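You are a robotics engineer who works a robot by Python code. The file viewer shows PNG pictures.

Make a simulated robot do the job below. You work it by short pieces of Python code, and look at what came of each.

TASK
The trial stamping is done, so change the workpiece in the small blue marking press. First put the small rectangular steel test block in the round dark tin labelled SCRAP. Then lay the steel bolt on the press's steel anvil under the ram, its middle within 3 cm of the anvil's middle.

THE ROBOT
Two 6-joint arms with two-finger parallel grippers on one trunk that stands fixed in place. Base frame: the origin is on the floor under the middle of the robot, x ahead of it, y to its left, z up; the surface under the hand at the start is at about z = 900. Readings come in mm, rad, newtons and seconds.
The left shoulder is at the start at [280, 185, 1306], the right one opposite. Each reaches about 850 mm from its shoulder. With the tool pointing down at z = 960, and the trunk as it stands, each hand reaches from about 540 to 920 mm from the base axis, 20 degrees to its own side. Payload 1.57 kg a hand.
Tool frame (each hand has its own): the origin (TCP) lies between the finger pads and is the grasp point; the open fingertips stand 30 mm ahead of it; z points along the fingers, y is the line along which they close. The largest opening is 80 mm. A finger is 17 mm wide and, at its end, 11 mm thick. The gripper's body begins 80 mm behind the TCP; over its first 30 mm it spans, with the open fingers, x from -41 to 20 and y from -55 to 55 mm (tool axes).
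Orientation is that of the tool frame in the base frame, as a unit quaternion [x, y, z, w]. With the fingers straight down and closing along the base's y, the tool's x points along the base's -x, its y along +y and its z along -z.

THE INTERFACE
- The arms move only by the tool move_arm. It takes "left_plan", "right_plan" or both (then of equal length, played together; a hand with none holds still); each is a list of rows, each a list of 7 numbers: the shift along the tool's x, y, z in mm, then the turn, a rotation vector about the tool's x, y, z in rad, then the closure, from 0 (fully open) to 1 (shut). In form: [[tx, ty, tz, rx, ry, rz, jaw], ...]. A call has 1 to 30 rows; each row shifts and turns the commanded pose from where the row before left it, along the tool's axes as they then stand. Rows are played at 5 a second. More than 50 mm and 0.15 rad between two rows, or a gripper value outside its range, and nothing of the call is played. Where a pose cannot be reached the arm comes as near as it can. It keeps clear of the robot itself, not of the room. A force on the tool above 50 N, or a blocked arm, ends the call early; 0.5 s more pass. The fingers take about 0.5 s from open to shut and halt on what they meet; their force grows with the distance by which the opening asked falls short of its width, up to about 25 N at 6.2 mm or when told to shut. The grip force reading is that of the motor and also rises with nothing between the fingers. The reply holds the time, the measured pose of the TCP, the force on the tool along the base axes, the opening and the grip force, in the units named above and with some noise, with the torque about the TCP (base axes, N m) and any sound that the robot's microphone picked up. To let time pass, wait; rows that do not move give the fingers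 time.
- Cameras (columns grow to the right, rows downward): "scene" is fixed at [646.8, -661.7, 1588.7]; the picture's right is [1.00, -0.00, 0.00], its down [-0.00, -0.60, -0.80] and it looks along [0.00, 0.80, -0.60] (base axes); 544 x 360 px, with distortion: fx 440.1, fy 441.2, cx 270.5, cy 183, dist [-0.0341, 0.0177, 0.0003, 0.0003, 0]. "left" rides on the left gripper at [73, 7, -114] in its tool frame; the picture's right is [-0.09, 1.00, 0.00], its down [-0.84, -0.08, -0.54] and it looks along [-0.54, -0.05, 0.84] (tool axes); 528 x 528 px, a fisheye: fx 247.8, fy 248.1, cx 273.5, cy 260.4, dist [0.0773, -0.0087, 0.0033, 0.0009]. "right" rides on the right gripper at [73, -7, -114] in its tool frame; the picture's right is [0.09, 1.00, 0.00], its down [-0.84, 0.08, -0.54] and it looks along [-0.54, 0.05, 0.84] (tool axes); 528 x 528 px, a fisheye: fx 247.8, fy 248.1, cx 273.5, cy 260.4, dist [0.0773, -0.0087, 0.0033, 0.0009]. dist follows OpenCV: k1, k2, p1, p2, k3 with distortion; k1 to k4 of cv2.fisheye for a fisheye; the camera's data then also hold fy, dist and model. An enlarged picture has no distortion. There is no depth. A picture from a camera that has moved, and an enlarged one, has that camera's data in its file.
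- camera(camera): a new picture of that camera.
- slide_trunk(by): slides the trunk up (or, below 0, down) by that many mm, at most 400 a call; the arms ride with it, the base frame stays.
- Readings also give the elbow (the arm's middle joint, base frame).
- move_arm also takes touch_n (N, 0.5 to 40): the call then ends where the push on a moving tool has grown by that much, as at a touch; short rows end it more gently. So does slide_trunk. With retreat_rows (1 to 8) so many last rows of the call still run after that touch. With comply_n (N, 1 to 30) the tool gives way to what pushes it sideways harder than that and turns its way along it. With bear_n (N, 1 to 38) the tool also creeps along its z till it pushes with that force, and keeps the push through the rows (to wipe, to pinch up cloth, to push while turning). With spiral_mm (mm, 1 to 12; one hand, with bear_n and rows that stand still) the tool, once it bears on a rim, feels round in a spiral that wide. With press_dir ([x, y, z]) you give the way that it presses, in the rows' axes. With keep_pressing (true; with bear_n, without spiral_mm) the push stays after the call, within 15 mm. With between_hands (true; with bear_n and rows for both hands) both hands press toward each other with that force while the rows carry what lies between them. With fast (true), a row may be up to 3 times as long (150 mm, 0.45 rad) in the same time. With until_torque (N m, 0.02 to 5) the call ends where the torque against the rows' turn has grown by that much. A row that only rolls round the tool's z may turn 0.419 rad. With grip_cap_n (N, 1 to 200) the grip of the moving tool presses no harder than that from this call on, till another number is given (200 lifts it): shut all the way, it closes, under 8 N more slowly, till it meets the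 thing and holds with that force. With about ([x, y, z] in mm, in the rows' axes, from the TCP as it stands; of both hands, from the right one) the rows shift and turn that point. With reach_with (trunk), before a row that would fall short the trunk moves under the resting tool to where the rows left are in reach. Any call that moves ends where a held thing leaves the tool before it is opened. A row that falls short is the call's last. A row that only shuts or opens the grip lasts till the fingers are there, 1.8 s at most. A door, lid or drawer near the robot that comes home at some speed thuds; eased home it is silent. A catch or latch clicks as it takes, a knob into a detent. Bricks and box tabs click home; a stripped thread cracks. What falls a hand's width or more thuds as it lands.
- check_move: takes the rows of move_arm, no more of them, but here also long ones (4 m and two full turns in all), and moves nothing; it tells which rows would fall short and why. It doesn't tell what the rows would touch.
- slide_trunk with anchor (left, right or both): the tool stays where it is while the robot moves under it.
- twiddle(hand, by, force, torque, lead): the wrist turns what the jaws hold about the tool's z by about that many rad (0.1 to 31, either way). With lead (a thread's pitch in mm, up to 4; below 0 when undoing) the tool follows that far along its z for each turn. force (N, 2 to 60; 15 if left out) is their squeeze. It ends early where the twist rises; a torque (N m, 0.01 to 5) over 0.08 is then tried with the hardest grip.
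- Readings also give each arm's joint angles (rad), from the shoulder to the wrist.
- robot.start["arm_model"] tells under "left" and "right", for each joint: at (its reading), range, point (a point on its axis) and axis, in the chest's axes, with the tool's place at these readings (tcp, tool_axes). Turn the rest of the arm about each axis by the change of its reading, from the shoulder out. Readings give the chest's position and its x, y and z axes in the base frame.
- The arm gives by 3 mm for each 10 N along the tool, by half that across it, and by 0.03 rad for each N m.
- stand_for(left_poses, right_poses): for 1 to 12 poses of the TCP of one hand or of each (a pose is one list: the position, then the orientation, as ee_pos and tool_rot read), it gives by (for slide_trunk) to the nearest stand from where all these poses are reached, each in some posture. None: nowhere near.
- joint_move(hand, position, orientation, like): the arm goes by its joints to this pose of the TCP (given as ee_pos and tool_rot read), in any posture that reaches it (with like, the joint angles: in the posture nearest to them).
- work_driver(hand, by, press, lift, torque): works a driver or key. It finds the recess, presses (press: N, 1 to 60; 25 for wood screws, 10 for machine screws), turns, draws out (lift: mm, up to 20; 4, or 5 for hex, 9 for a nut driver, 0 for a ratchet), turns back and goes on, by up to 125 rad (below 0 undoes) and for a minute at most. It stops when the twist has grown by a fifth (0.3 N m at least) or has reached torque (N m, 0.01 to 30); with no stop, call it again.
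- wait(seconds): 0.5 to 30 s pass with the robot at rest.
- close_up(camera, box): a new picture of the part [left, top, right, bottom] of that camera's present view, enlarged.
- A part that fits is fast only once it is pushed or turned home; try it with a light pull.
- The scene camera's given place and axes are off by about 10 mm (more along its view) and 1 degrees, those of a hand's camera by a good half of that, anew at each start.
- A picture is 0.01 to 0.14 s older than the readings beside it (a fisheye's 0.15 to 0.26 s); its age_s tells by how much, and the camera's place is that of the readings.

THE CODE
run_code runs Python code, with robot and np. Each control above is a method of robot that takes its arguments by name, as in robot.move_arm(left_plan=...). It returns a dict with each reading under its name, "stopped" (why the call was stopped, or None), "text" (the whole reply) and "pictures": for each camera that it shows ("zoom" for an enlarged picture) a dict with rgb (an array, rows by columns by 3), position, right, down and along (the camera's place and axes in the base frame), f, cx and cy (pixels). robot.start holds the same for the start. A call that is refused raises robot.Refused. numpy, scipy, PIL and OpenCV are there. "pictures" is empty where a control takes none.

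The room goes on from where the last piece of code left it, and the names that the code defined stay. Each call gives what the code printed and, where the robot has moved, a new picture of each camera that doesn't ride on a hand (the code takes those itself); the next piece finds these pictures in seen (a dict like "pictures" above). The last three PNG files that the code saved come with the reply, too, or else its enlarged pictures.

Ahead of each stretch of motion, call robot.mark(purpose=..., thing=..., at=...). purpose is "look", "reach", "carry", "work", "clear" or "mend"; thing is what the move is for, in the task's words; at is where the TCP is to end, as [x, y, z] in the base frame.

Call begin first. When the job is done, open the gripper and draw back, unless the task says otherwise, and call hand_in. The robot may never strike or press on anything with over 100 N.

Request:
begin()

```text
The code runs in /workdir/runs/start0.
t: 0.0
left_ee_pos: [561.2, 211.7, 1210.4]
left_tool_rot: [0.0, 1.0, 0.0, 0.0]
left_force: [-0.6, 0.2, -0.8]
left_torque: [0.02, 0.0, 0.01]
left_grip_width: 80.0
left_gripper_force: 0.1
left_joint angles: [0.096, 0.08, 0.0, 2.337, 0.0, 0.724, -0.096]
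left_elbow: [341.5, 192.0, 1630.9]
right_ee_pos: [559.0, -242.2, 1290.5]
right_tool_rot: [0.0, 1.0, 0.0, 0.0]
right_force: [0.6, 0.4, -0.6]
right_torque: [0.0, 0.02, -0.04]
right_grip_width: 80.3
right_gripper_force: 0.0
right_joint angles: [0.201, -0.058, 0.0, 2.169, 0.0, 1.03, -0.202]
right_elbow: [295.9, -190.0, 1635.6]
trunk travel left (down, up): [-901.0, 89.0]
chest position: [280.9, 0.3, 1306.8]
chest axes: [[1.0, 0.0, -0.0001], [0.0, 1.0, 0.0], [0.0001, 0.0, 1.0]]
at 0 s; pictures: scene
```

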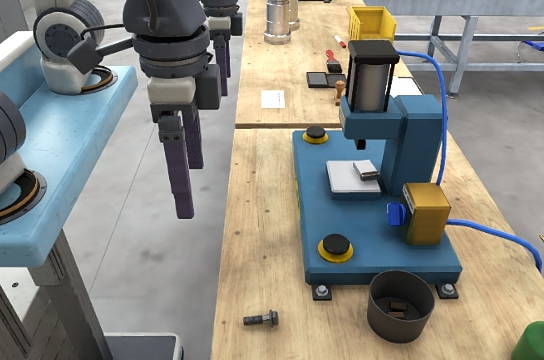

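```python
from PIL import Image
print(robot.start.keys())
print(robot.start['arm_model'])
p=robot.start['pictures']['scene']
print({k:v for k,v in p.items() if k!='rgb'})
z1=robot.close_up(camera='scene',box=[290,100,460,250])
z2=robot.close_up(camera='scene',box=[220,280,310,350])
z3=robot.close_up(camera='scene',box=[340,250,460,360])
for z in (z1,z2,z3):
    print({k:(v if k!='rgb' else v.shape) for k,v in z['pictures']['zoom'].items()})
```

```text
dict_keys(['stopped', 'text', 't', 'left_ee_pos', 'left_tool_rot', 'left_force', 'left_torque', 'left_grip_width', 'left_gripper_force', 'left_joint angles', 'left_elbow', 'right_ee_pos', 'right_tool_rot', 'right_force', 'right_torque', 'right_grip_width', 'right_gripper_force', 'right_joint angles', 'right_elbow', 'trunk travel left (down, up)', 'chest position', 'chest axes', 'pictures', 'arm_model'])
{'left': {'at': [0.09529, 0.08098, 0.0, 2.33647, -0.00017, 0.72379, -0.09529], 'range': [[-1.95477, 1.95477], [-0.31416, 2.70526], [0.0, 0.0], [0.03491, 2.56563], [-2.86234, 2.86234], [-2.00713, 2.00713], [-3.00197, 3.00197]], 'point': [[-0.1, 185.0, -99.9], [-0.1, 185.0, 0.1], [7.8, 185.8, 98.4], [61.5, 190.9, 324.8], [149.5, 199.3, 278.4], [280.2, 211.8, 130.0], [280.2, 211.8, 60.0]], 'axis': [[-0.0001, 0.0, 1.0], [-0.0952, 0.9955, 0.0], [0.0, 0.0, 0.0], [-0.0952, 0.9955, 0.0], [-0.6595, -0.0631, 0.749], [-0.0951, 0.9955, 0.0001], [-0.0004, -0.0001, 1.0]], 'slides': [False, False, False, False, False, False, False], 'tcp': [280.3, 211.8, -95.0], 'tool_axes': [[-1.0, 0.0001, -0.0004], [0.0001, 1.0, 0.0001], [0.0004, 0.0001, -1.0]]}, 'right': {'at': [0.20159, -0.05742, 0.0, 2.16997, 0.0, 1.02905, -0.20159], 'range': [[-1.95477, 1.95477], [-0.31416, 2.70526], [0.0, 0.0], [0.03491, 2.56563], [-2.86234, 2.86234], [-2.00713, 2.00713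], [-3.00197, 3.00197]], 'point': [[-0.1, -185.0, -99.9], [-0.1, -185.0, 0.1], [-5.6, -183.9, 98.5], [16.1, -188.3, 330.2], [112.3, -208.0, 312.6], [278.7, -241.9, 210.4], [278.7, -241.9, 140.4]], 'axis': [[0.0001, 0.0, -1.0], [0.2001, 0.9798, 0.0], [0.0, 0.0, 0.0], [0.2001, 0.9798, 0.0], [0.8395, -0.1715, -0.5155], [0.2001, 0.9798, 0.0], [0.0002, -0.0001, -1.0]], 'slides': [False, False, False, False, False, False, False], 'tcp': [278.7, -242.0, -14.6], 'tool_axes': [[-1.0, -0.0001, -0.0002], [-0.0001, 1.0, -0.0001], [0.0002, -0.0001, -1.0]]}}
{'position': array([ 646.8, -661.7, 1588.7]), 'right': array([ 1.    , -0.0034,  0.    ]), 'down': array([-0.0021, -0.6032, -0.7976]), 'along': array([ 0.0027,  0.7975, -0.6033]), 'f': 440.1, 'cx': 270.5, 'cy': 183.0, 'fy': 441.2, 'dist': array([-0.0341,  0.0177,  0.0003,  0.0003,  0.    ]), 'model': 'radial', 'age_s': 0.053}
{'position': array([ 646.8, -661.7, 1588.7]), 'right': array([ 1.    , -0.0034,  0.    ]), 'down': array([-0.0021, -0.6032, -0.7976]), 'along': array([ 0.0027,  0.7975, -0.6033]), 'f': 1047.6, 'cx': 21.7, 'cy': 198.4, 'age_s': 0.053, 'rgb': (358, 544, 3)}
{'position': array([ 646.8, -661.7, 1588.7]), 'right': array([ 1.    , -0.0034,  0.    ]), 'down': array([-0.0021, -0.6032, -0.7976]), 'along': array([ 0.0027,  0.7975, -0.6033]), 'f': 2236.4, 'cx': 300.1, 'cy': -492.3, 'age_s': 0.053, 'rgb': (358, 544, 3)}
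{'position': array([ 646.8, -661.7, 1588.7]), 'right': array([ 1.    , -0.0034,  0.    ]), 'down': array([-0.0021, -0.6032, -0.7976]), 'along': array([ 0.0027,  0.7975, -0.6033]), 'f': 1418.3, 'cx': -148.4, 'cy': -215.9, 'age_s': 0.053, 'rgb': (358, 544, 3)}
at 0 s; pictures: 002_zoom.png, 003_zoom.png, 004_zoom.png
```

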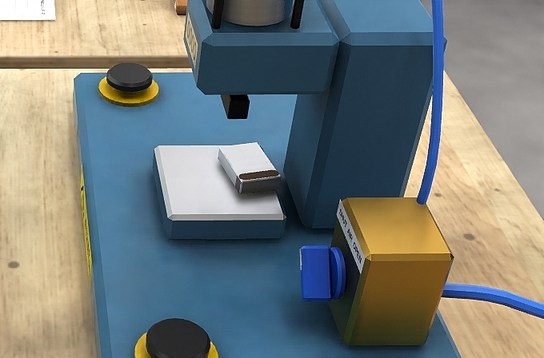

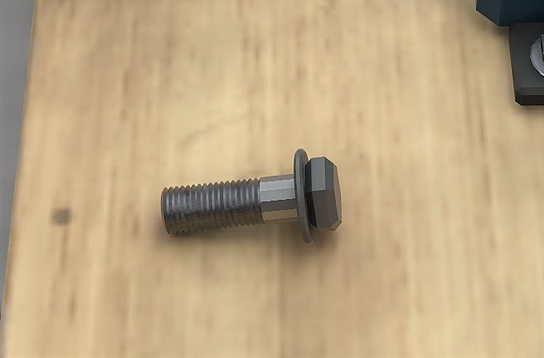

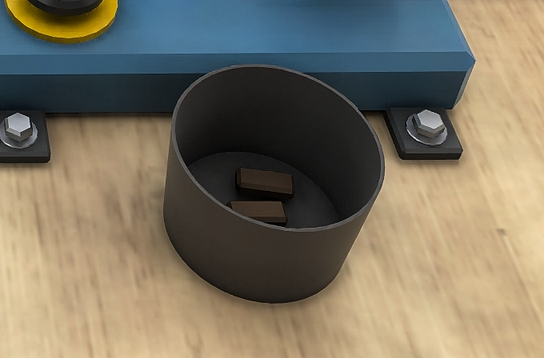

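```python
import cv2
def save(p,name,scale=1):
    im=Image.fromarray(p['rgb'])
    if scale!=1: im=im.resize((int(im.width*scale),int(im.height*scale)),Image.LANCZOS)
    im.save(name)
L0=robot.camera(camera='left')['pictures']['left']
R0=robot.camera(camera='right')['pictures']['right']
S0=robot.camera(camera='scene')['pictures']['scene']
save(L0,'L0.png',2);save(R0,'R0.png',2);save(S0,'S0.png',2)
for p in (L0,R0): print({k:v for k,v in p.items() if k!='rgb'})
```

```text
{'position': array([ 487. ,  218.9, 1324.2]), 'right': array([ 9.130e-02,  9.958e-01, -4.000e-04]), 'down': array([ 0.8361, -0.0764,  0.5433]), 'along': array([ 0.541 , -0.0499, -0.8396]), 'f': 247.8, 'cx': 273.5, 'cy': 260.4, 'fy': 248.1, 'dist': array([ 0.0773, -0.0087,  0.0033,  0.0009]), 'model': 'fisheye', 'age_s': 0.231}
{'position': array([ 486.3, -248.5, 1404.9]), 'right': array([-9.340e-02,  9.956e-01, -4.000e-04]), 'down': array([0.8367, 0.0787, 0.542 ]), 'along': array([ 0.5397,  0.0503, -0.8404]), 'f': 247.8, 'cx': 273.5, 'cy': 260.4, 'fy': 248.1, 'dist': array([ 0.0773, -0.0087,  0.0033,  0.0009]), 'model': 'fisheye', 'age_s': 0.187}
at 0 s; pictures: L0.png, R0.png, S0.png
```

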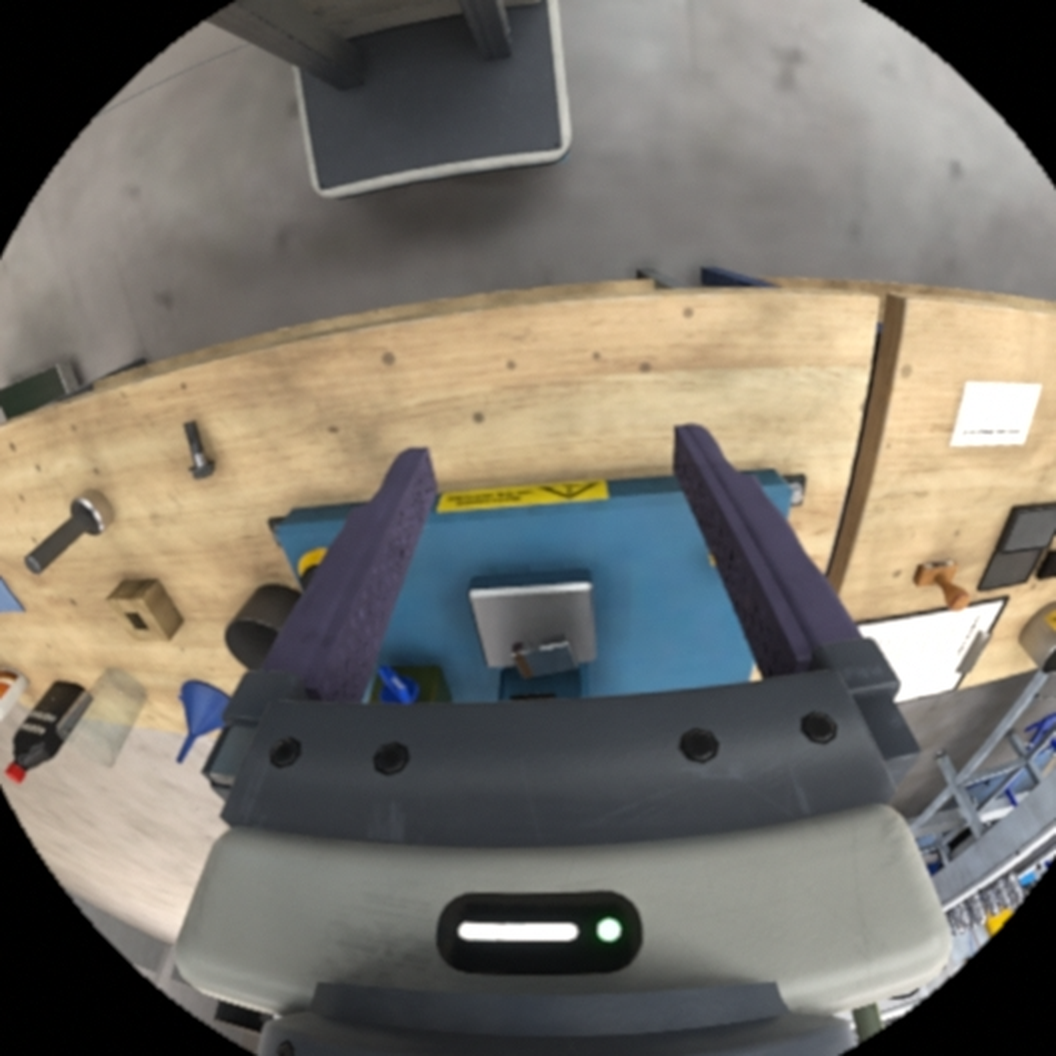

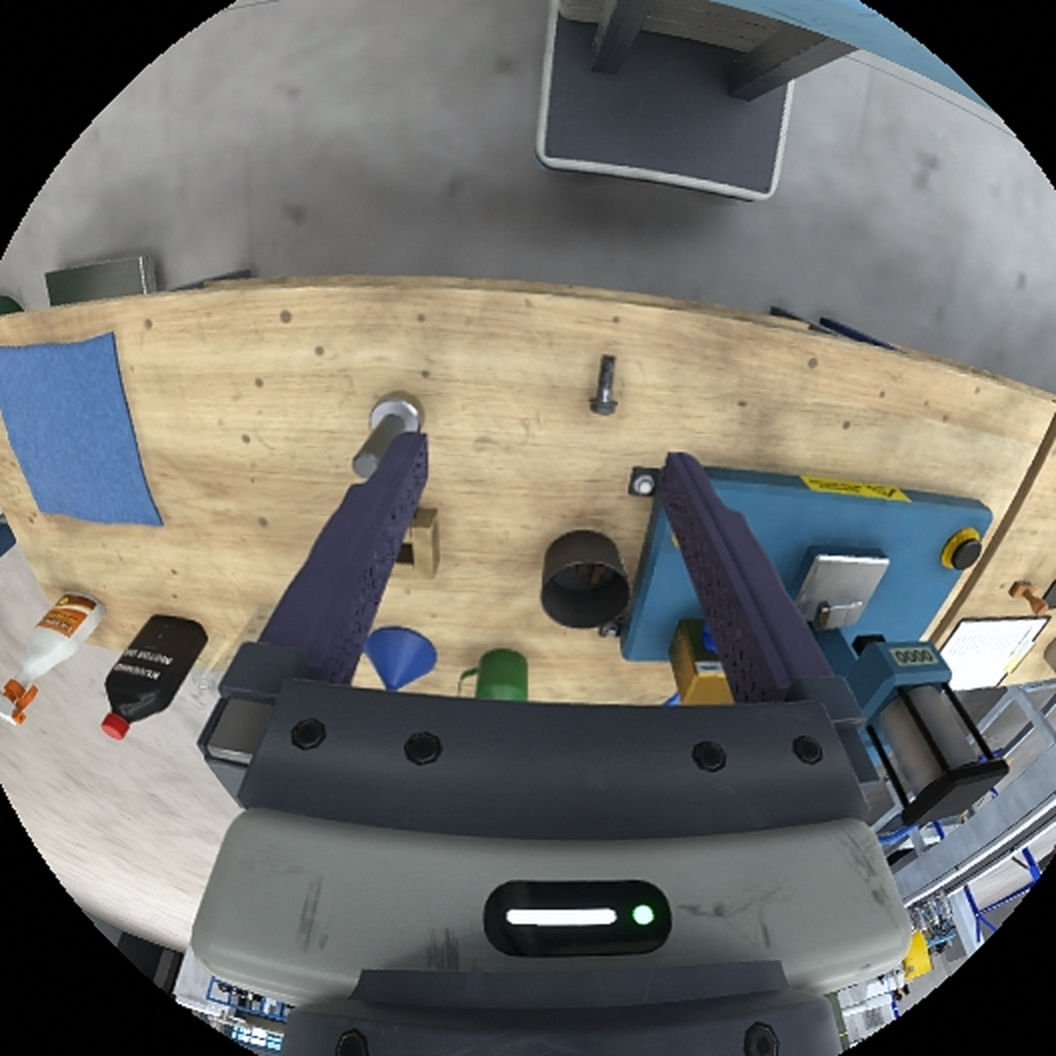

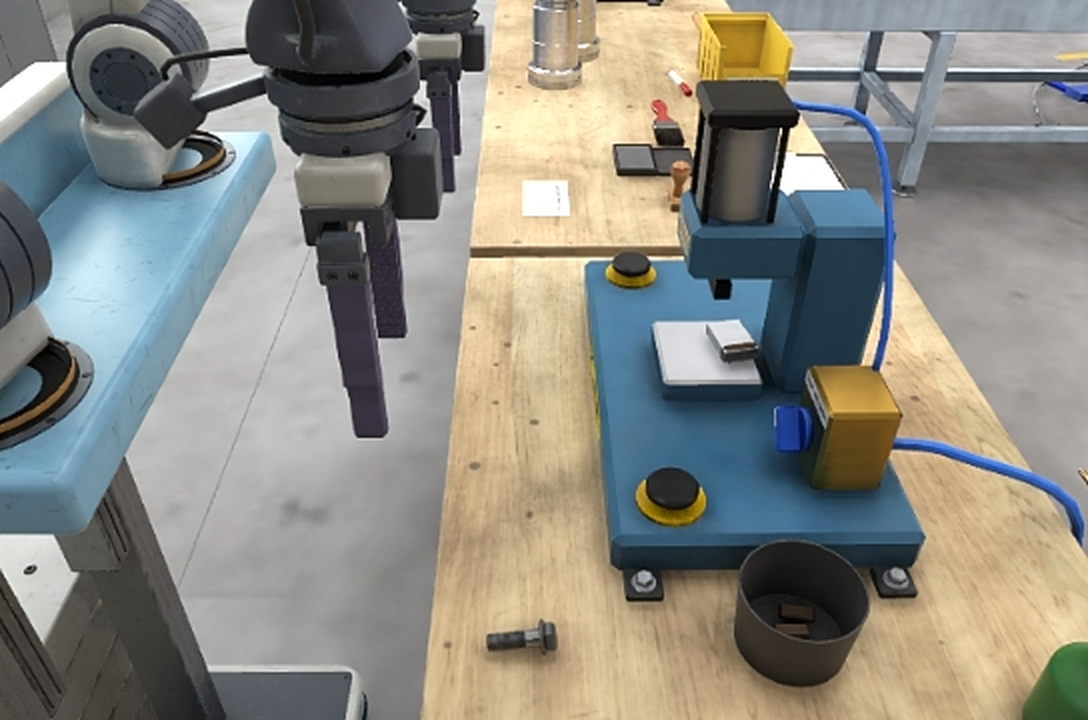

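```python
def zoom(cam,box,name,rot=0,scale=2):
    z=robot.close_up(camera=cam,box=box)['pictures']['zoom']
    im=Image.fromarray(z['rgb'])
    if rot: im=im.rotate(rot,expand=True)
    im=im.resize((int(im.width*scale),int(im.height*scale)),Image.LANCZOS)
    im.save(name)
    return z
a=zoom('left',[212,205,312,290],'a.png',180)
b=zoom('right',[390,210,465,280],'b.png',180)
c=zoom('right',[325,295,385,360],'c.png',180)
```

```text
at 0 s; pictures: a.png, b.png, c.png
```

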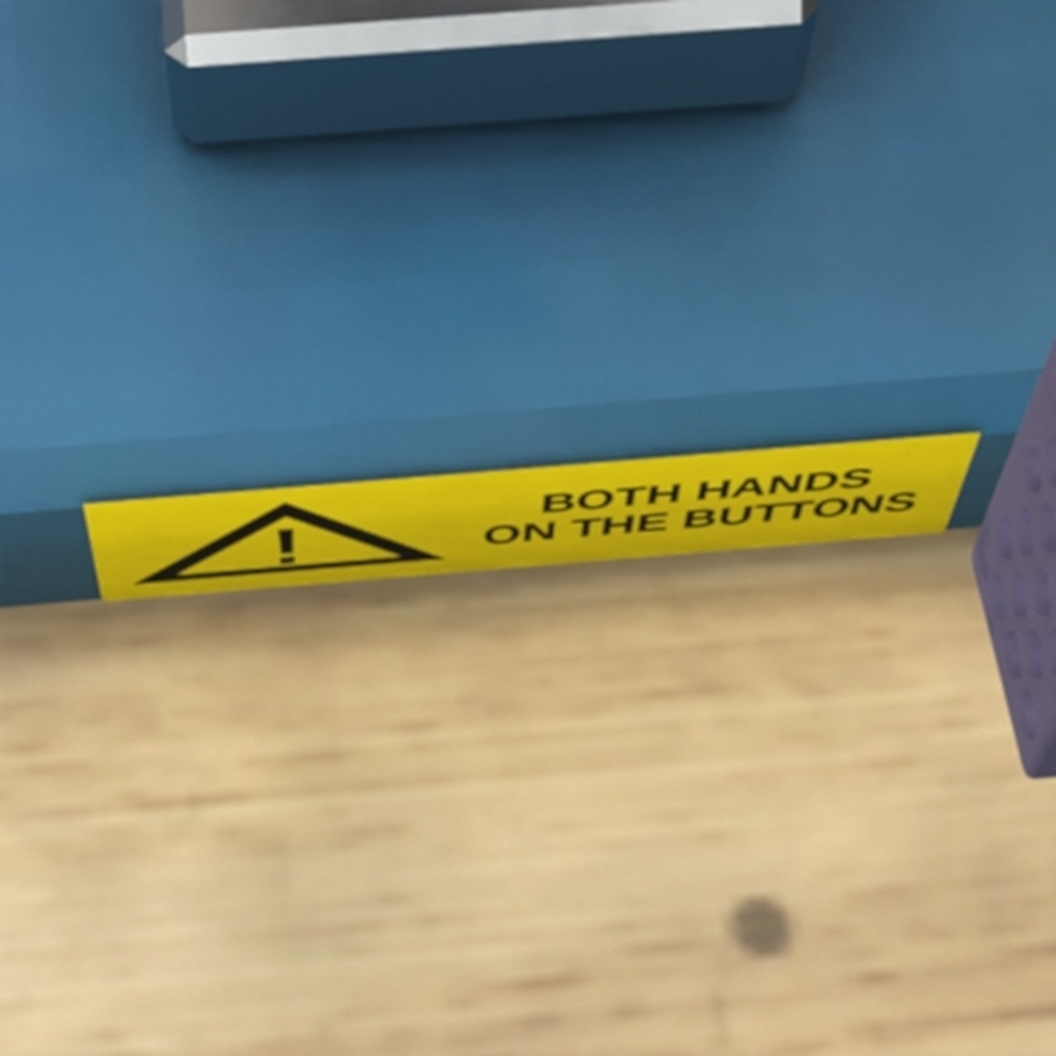

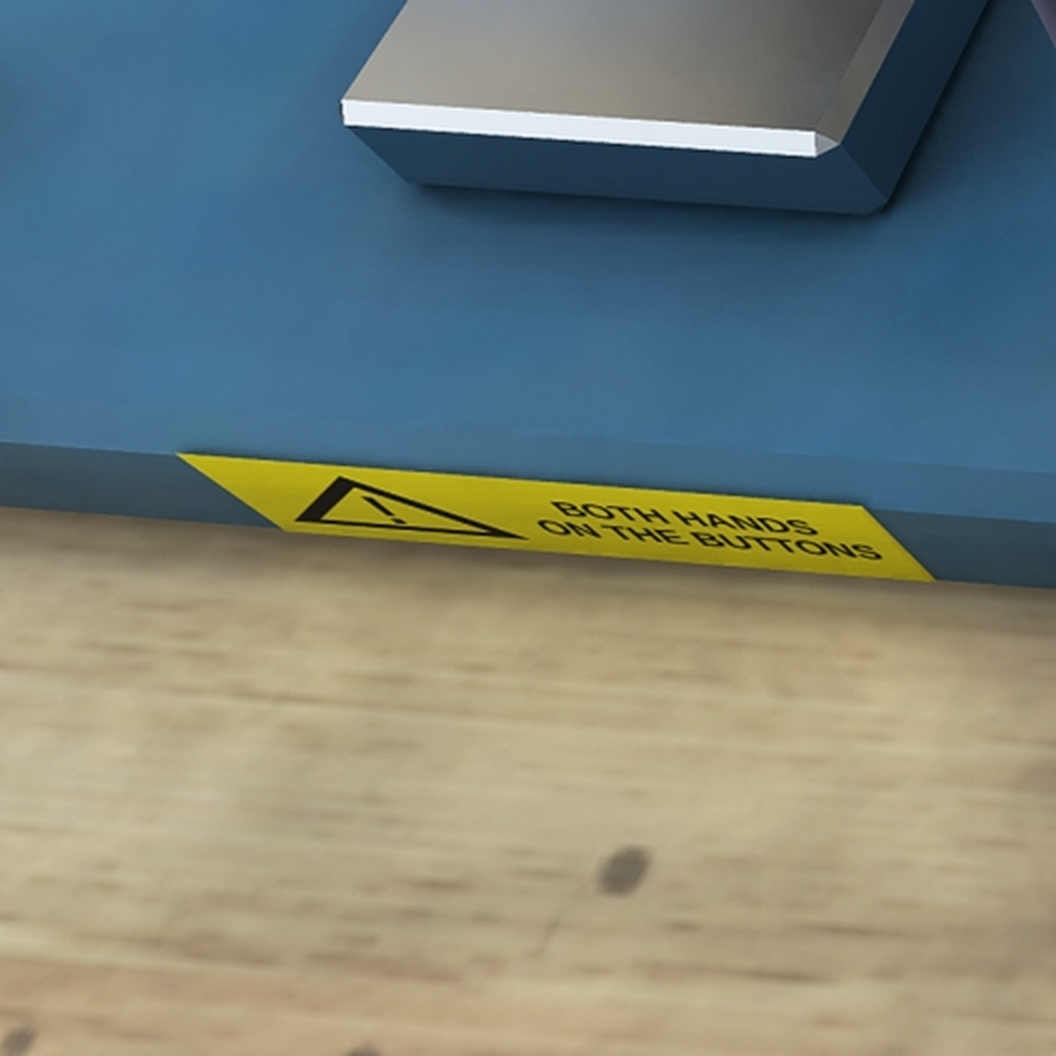

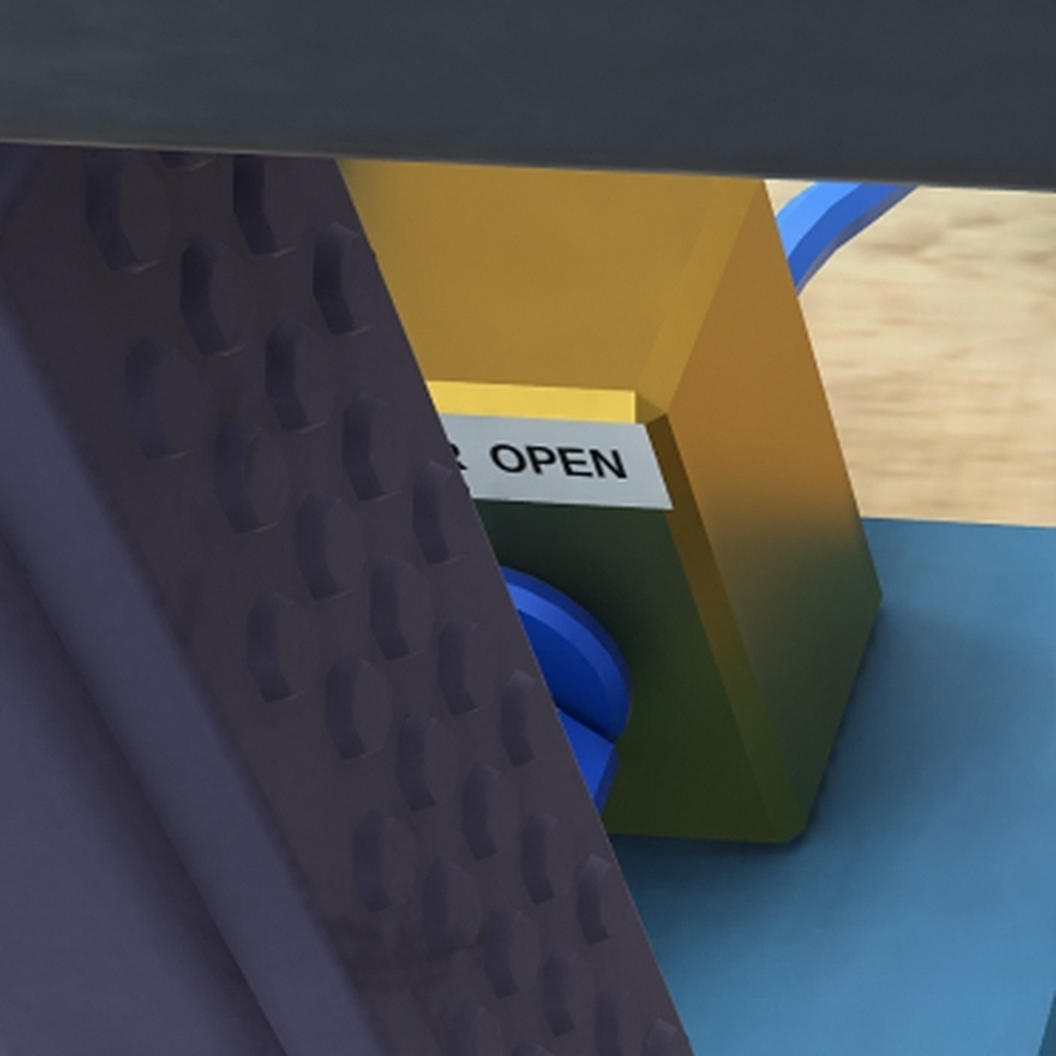

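```python
a=zoom('left',[175,315,235,365],'a.png',180)
zLb=zoom('left',[228,280,308,360],'b.png',180)
c=zoom('scene',[380,175,455,250],'c.png',0)
```

```text
at 0 s; pictures: a.png, b.png, c.png
```

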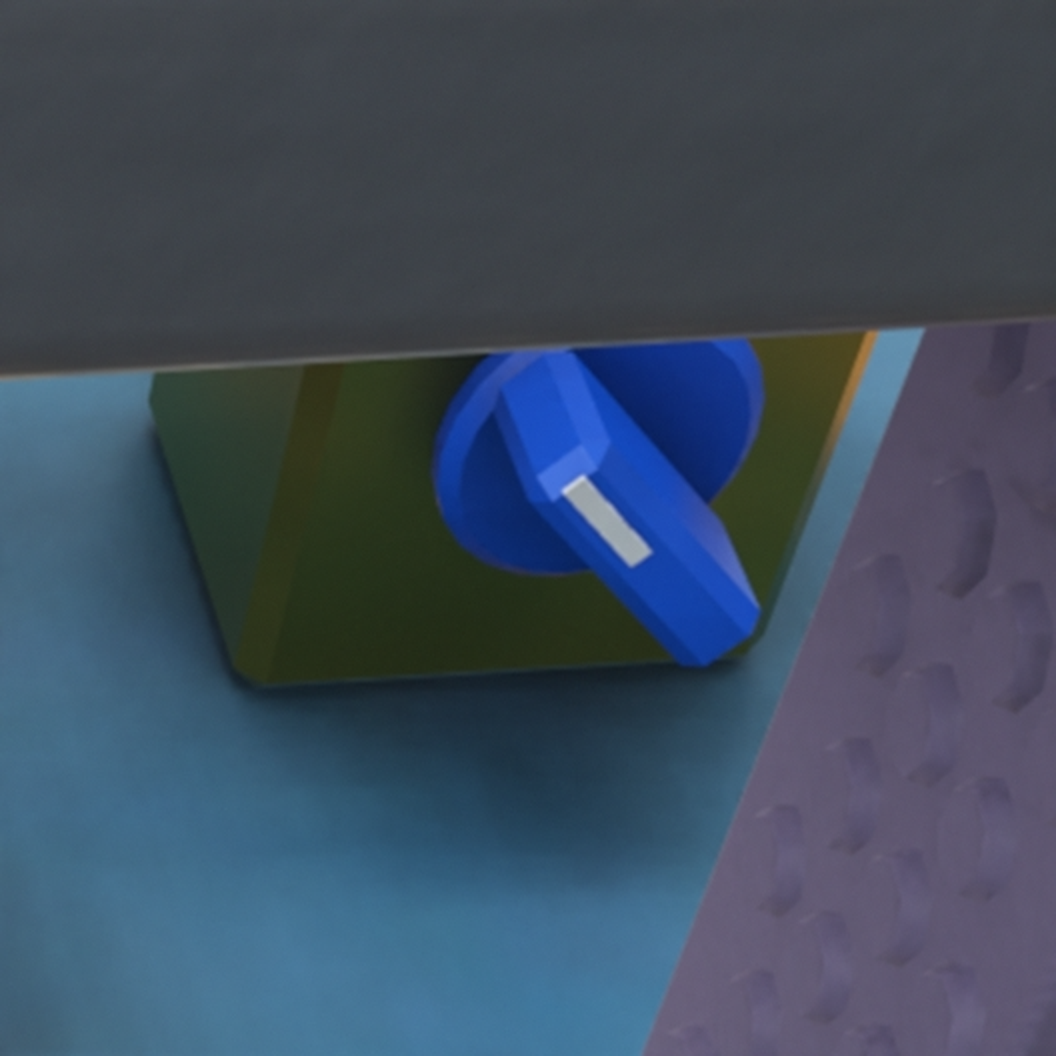

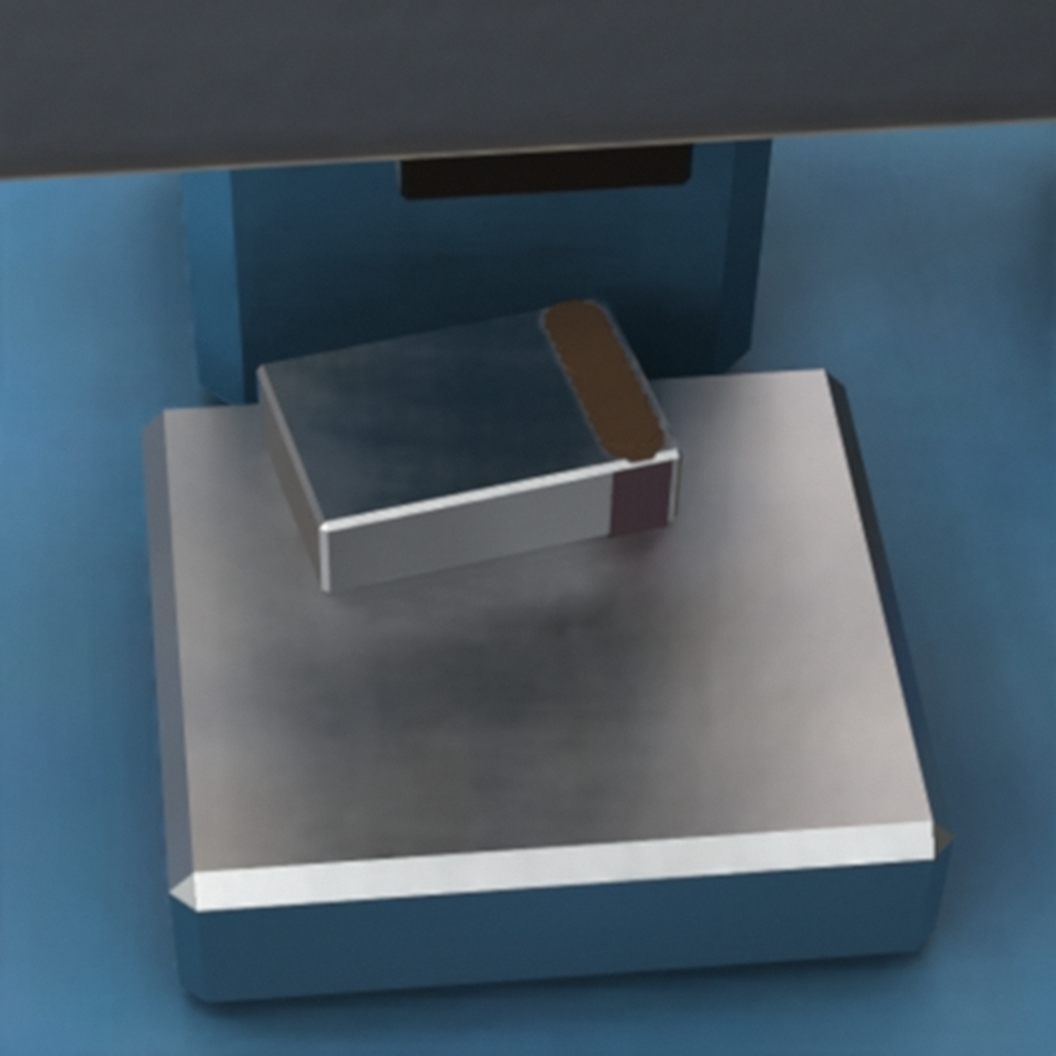

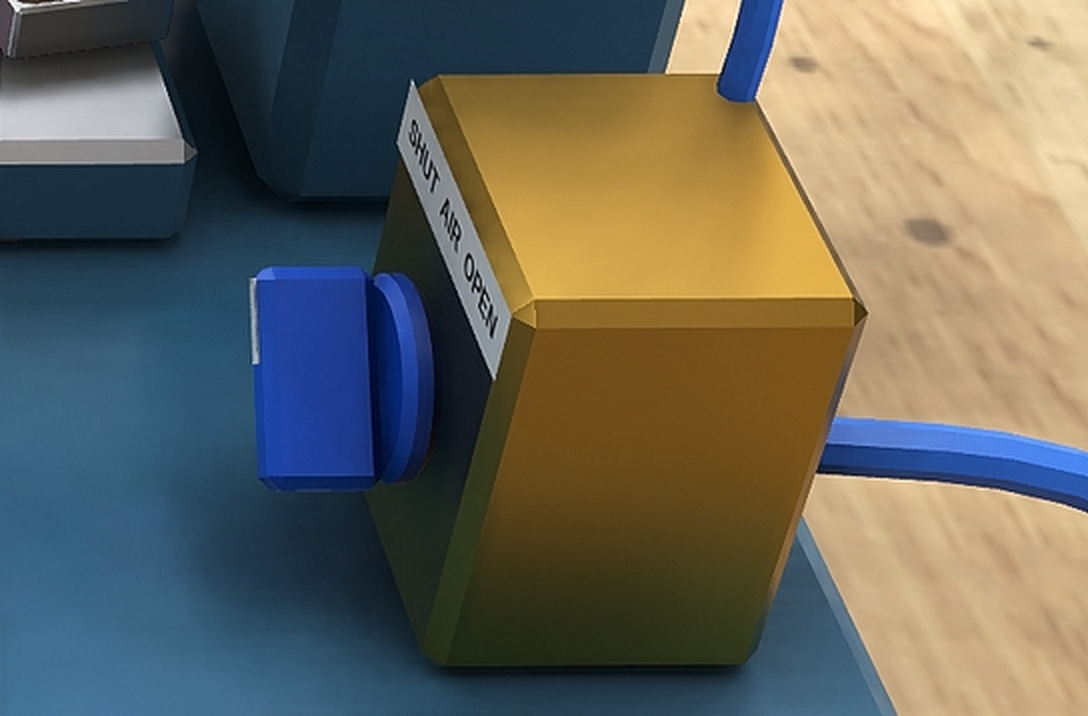

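```python
zL=zoom('left',[228,280,308,360],'a.png',0)
zR=zoom('right',[385,265,465,345],'b.png',0)
zS=zoom('scene',[315,130,405,205],'c.png',0)
for z in (zL,zR,zS): print({k:(v if k!='rgb' else v.shape) for k,v in z.items()})
```

```text
{'position': array([ 487. ,  218.9, 1324.2]), 'right': array([ 9.130e-02,  9.958e-01, -4.000e-04]), 'down': array([ 0.8361, -0.0764,  0.5433]), 'along': array([ 0.541 , -0.0499, -0.8396]), 'f': 1534.4, 'cx': 300.1, 'cy': -121.3, 'age_s': 0.231, 'rgb': (528, 528, 3)}
{'position': array([ 486.3, -248.5, 1404.9]), 'right': array([-9.340e-02,  9.956e-01, -4.000e-04]), 'down': array([0.8367, 0.0787, 0.542 ]), 'along': array([ 0.5397,  0.0503, -0.8404]), 'f': 1103.2, 'cx': -524.4, 'cy': 20.7, 'age_s': 0.187, 'rgb': (528, 528, 3)}
{'position': array([ 646.8, -661.7, 1588.7]), 'right': array([ 1.    , -0.0034,  0.    ]), 'down': array([-0.0021, -0.6032, -0.7976]), 'along': array([ 0.0027,  0.7975, -0.6033]), 'f': 2102.2, 'cx': -156.8, 'cy': 253.2, 'age_s': 0.053, 'rgb': (358, 544, 3)}
at 0 s; pictures: a.png, b.png, c.png
```

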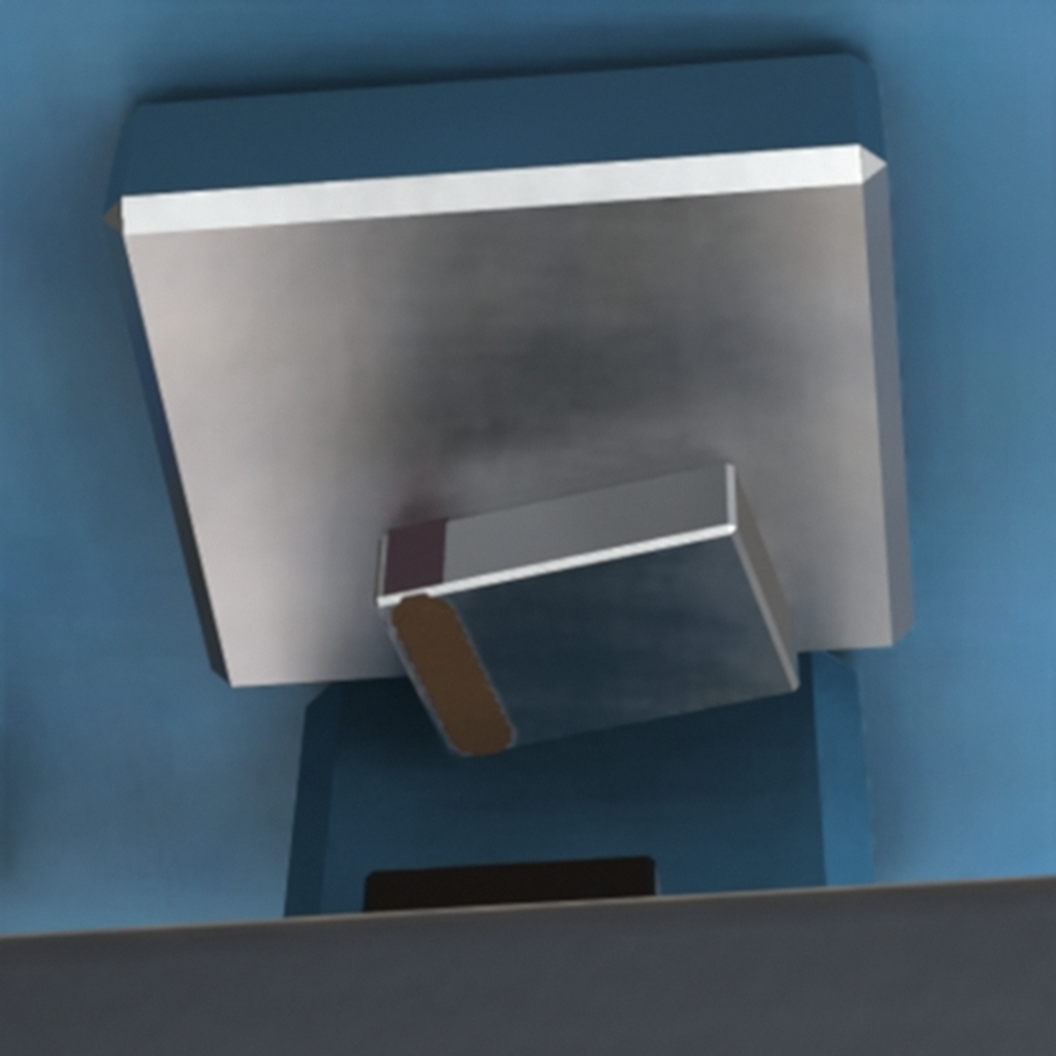

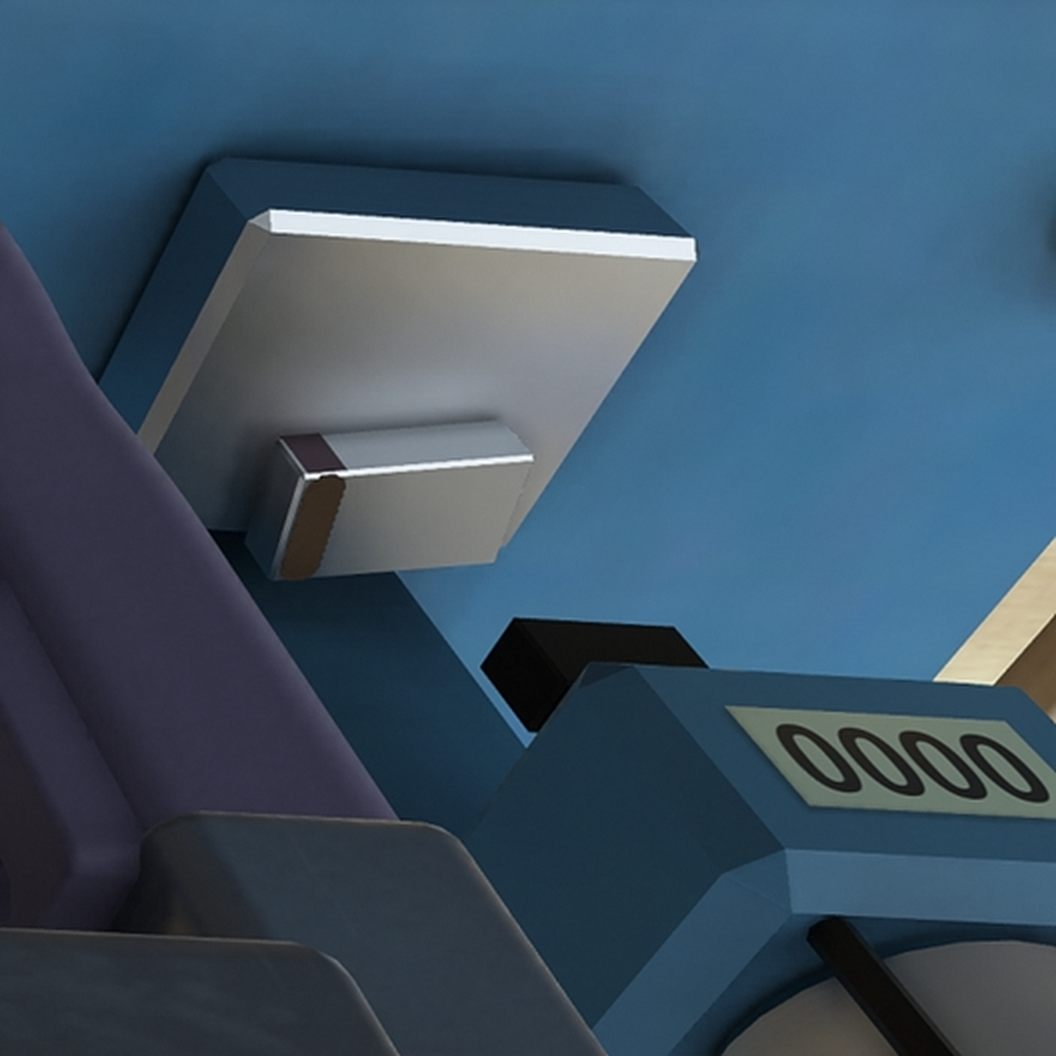

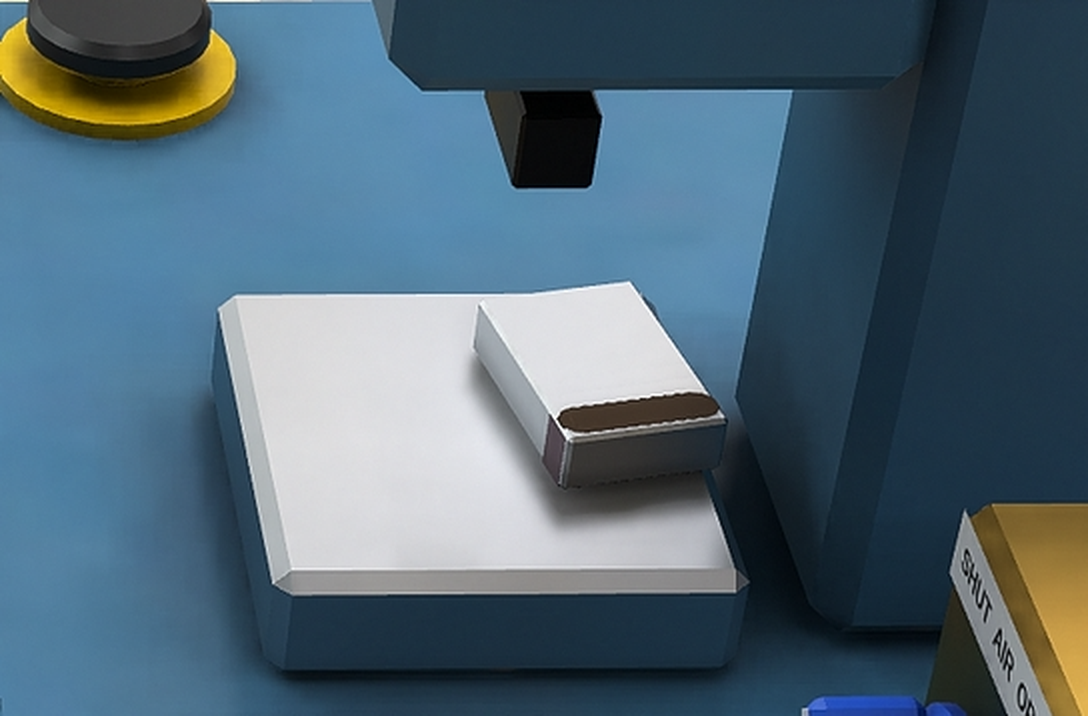

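```python
np.set_printoptions(precision=1,suppress=True)
def ray(p,U,V,s=2):
    u=(U+.5)/s-.5; v=(V+.5)/s-.5
    fx=p['f']; fy=p.get('fy',fx)
    if p.get('model')=='fisheye':
        K=np.array([[fx,0,p['cx']],[0,fy,p['cy']],[0,0,1]])
        x=(u-p['cx'])/fx;y=(v-p['cy'])/fy; td=np.hypot(x,y); k=p['dist']; t=td
        for _ in range(30): t=td/(1+k[0]*t**2+k[1]*t**4+k[2]*t**6+k[3]*t**8)
        c=np.array([np.sin(t)*x/td,np.sin(t)*y/td,np.cos(t)])
    elif p.get('model')=='radial':
        K=np.array([[fx,0,p['cx']],[0,fy,p['cy']],[0,0,1]])
        q=cv2.undistortPoints(np.array([[[u,v]]],float),K,np.array(p['dist']))[0,0]
        c=np.array([q[0],q[1],1])
    else:
        c=np.array([(u-p['cx'])/fx,(v-p['cy'])/fy,1])
    d=c[0]*np.array(p['right'])+c[1]*np.array(p['down'])+c[2]*np.array(p['along'])
    return np.array(p['position'],float),d/np.linalg.norm(d)
def tri(*rs):
    A=np.zeros((3,3));b=np.zeros(3)
    for o,d in rs:
        M=np.eye(3)-np.outer(d,d);A+=M;b+=M@o
    X=np.linalg.solve(A,b)
    return X,np.array([np.linalg.norm(np.cross(X-o,d)) for o,d in rs])
def onz(r,z):
    o,d=r; return o+d*(z-o[2])/d[2]
obs={
'aFR':[(zL,125,234),(zR,271,232),(zS,291,570)],
'aFL':[(zL,862,183),(zR,696,261),(zS,236,295)],
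'aBR':[(zL,232,687),(zS,735,569)],
'bFR':[(zL,382,604),(zR,303,477),(zS,568,437)],
'bFL':[(zL,733,530),(zR,532,459),(zS,481,302)],
'bBL':[(zL,797,688),(zR,495,562),(zS,630,282)],
'bBR':[(zL,455,757),(zR,275,580),(zS,727,416)],
'bFRlow':[(zL,384,533),(zR,279,438),(zS,562,487)],
'bFLlow':[(zL,730,464),(zR,502,421),(zS,476,350)],
'ramFR':[(zL,368,874),(zR,516,618),(zS,513,187)],
'ramFL':[(zL,655,857),(zR,673,627)],
'ramBR':[(zR,482,666),(zS,592,187)],
}
for k,o in obs.items():
    print(k,*tri(*[ray(*x) for x in o]), ' LR only:',*(tri(*[ray(*x) for x in o[:2]])))
```

```text
aFR [792.3 116.4 972.8] [1.9 7.6 6.5]  LR only: [798.1 115.7 963.2] [2.1 2.1]
aFL [791.4 228.1 973.7] [1.9 9.2 7.8]  LR only: [798.9 230.1 961.4] [2.7 2.7]
aBR [895.2 119.8 975.9] [2.8 2.8]  LR only: [895.2 119.8 975.9] [2.8 2.8]
bFR [860.7 147.8 987.2] [1.7 8.7 7.7]  LR only: [867.5 147.6 977.3] [2.9 2.9]
bFL [848.8 204.7 987.4] [1.7 8.9 7.9]  LR only: [856.2 205.6 976.6] [3. 3.]
bBL [886.9 213.  987.2] [1.3 8.9 8.3]  LR only: [893.5 213.7 977.2] [3.2 3.2]
bBR [899.2 155.8 987.1] [1.1 8.3 8.1]  LR only: [904.3 155.2 978.5] [3. 3.]
bFRlow [860.5 147.7 972.7] [1.3 8.  7.3]  LR only: [865.9 147.3 963.7] [2.7 2.7]
bFLlow [848.9 204.8 973. ] [1.6 8.6 7.5]  LR only: [855.6 205.7 962.7] [3. 3.]
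ramFR [ 840.   153.3 1054.4] [1.2 8.3 8.1]  LR only: [ 845.1  152.7 1046.3] [2.9 2.9]
ramFL [ 846.3  192.8 1045. ] [3.2 3.2]  LR only: [ 846.3  192.8 1045. ] [3.2 3.2]
ramBR [ 854.6  147.4 1058.5] [8.2 8.2]  LR only: [ 854.6  147.4 1058.5] [8.2 8.2]
at 0 s; pictures: none, as the robot has not moved
```

```python
zRt=zoom('right',[255,250,335,330],'a.png',0)
zLt=zoom('left',[100,280,170,345],'b.png',0)
zS2=zoom('scene',[320,30,455,165],'c.png',0)
```

```text
at 0 s; pictures: a.png, b.png, c.png
```

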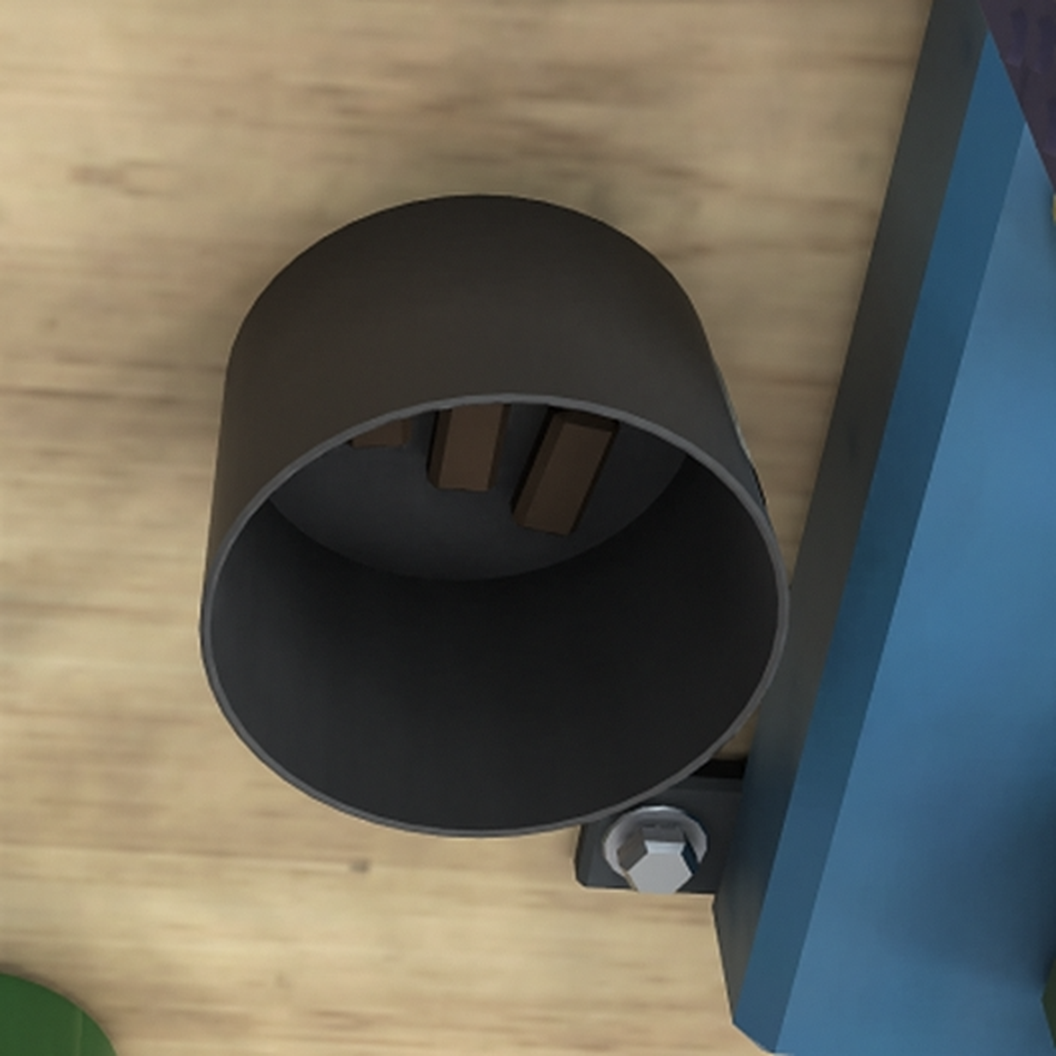

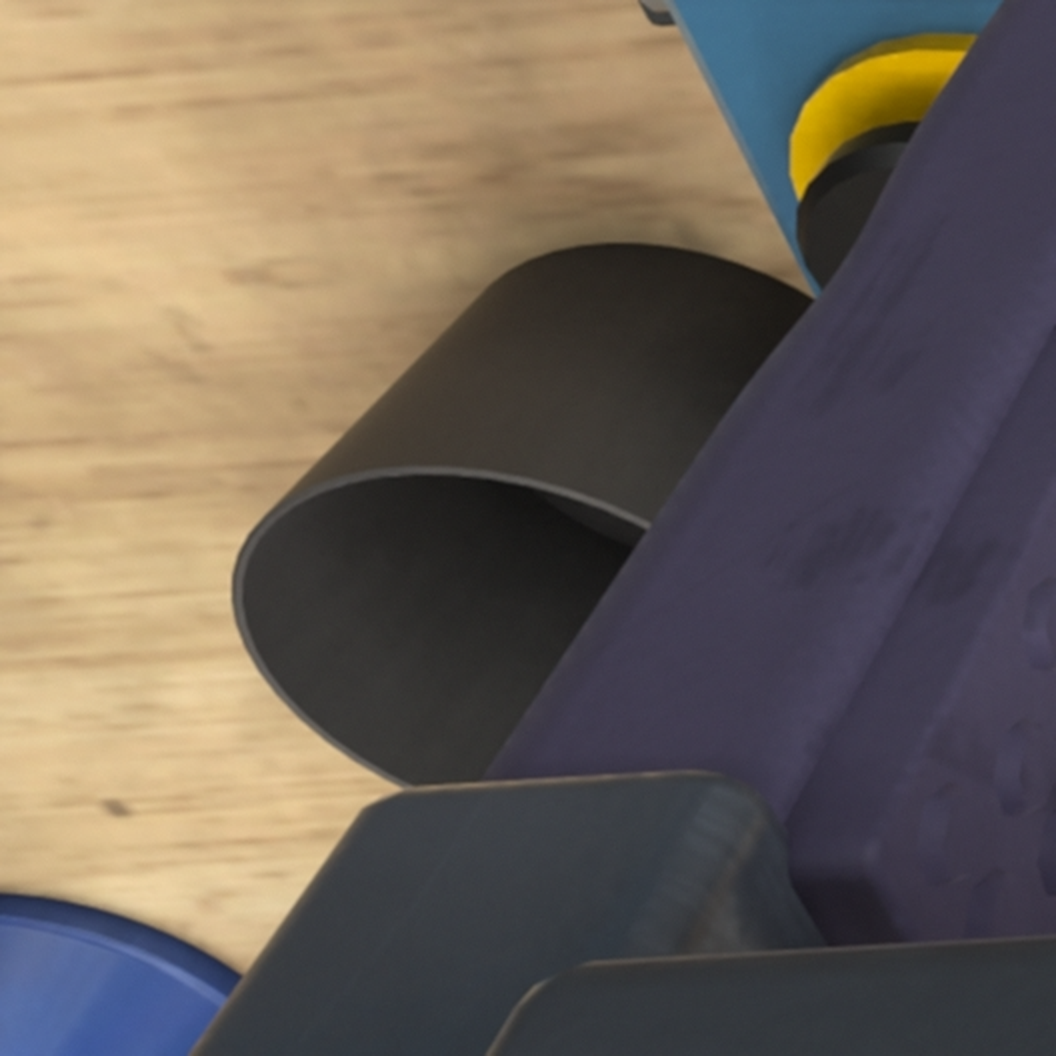

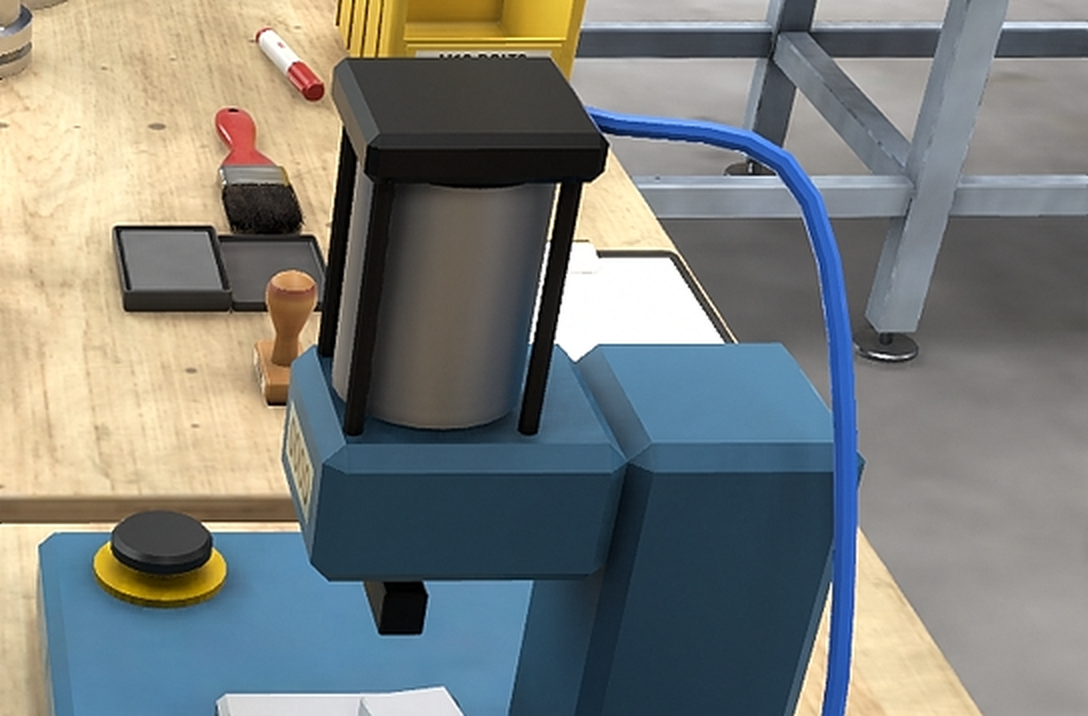

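```python
zRb=zoom('right',[270,150,340,220],'a.png',0)
zLbo=zoom('left',[70,185,130,250],'b.png',0)
zSg=zoom('scene',[60,0,240,230],'c.png',0,3)
zSb=z2['pictures']['zoom']; zSt=z3['pictures']['zoom']; zSp=z1['pictures']['zoom']
```

```text
at 0 s; pictures: a.png, b.png, c.png
```

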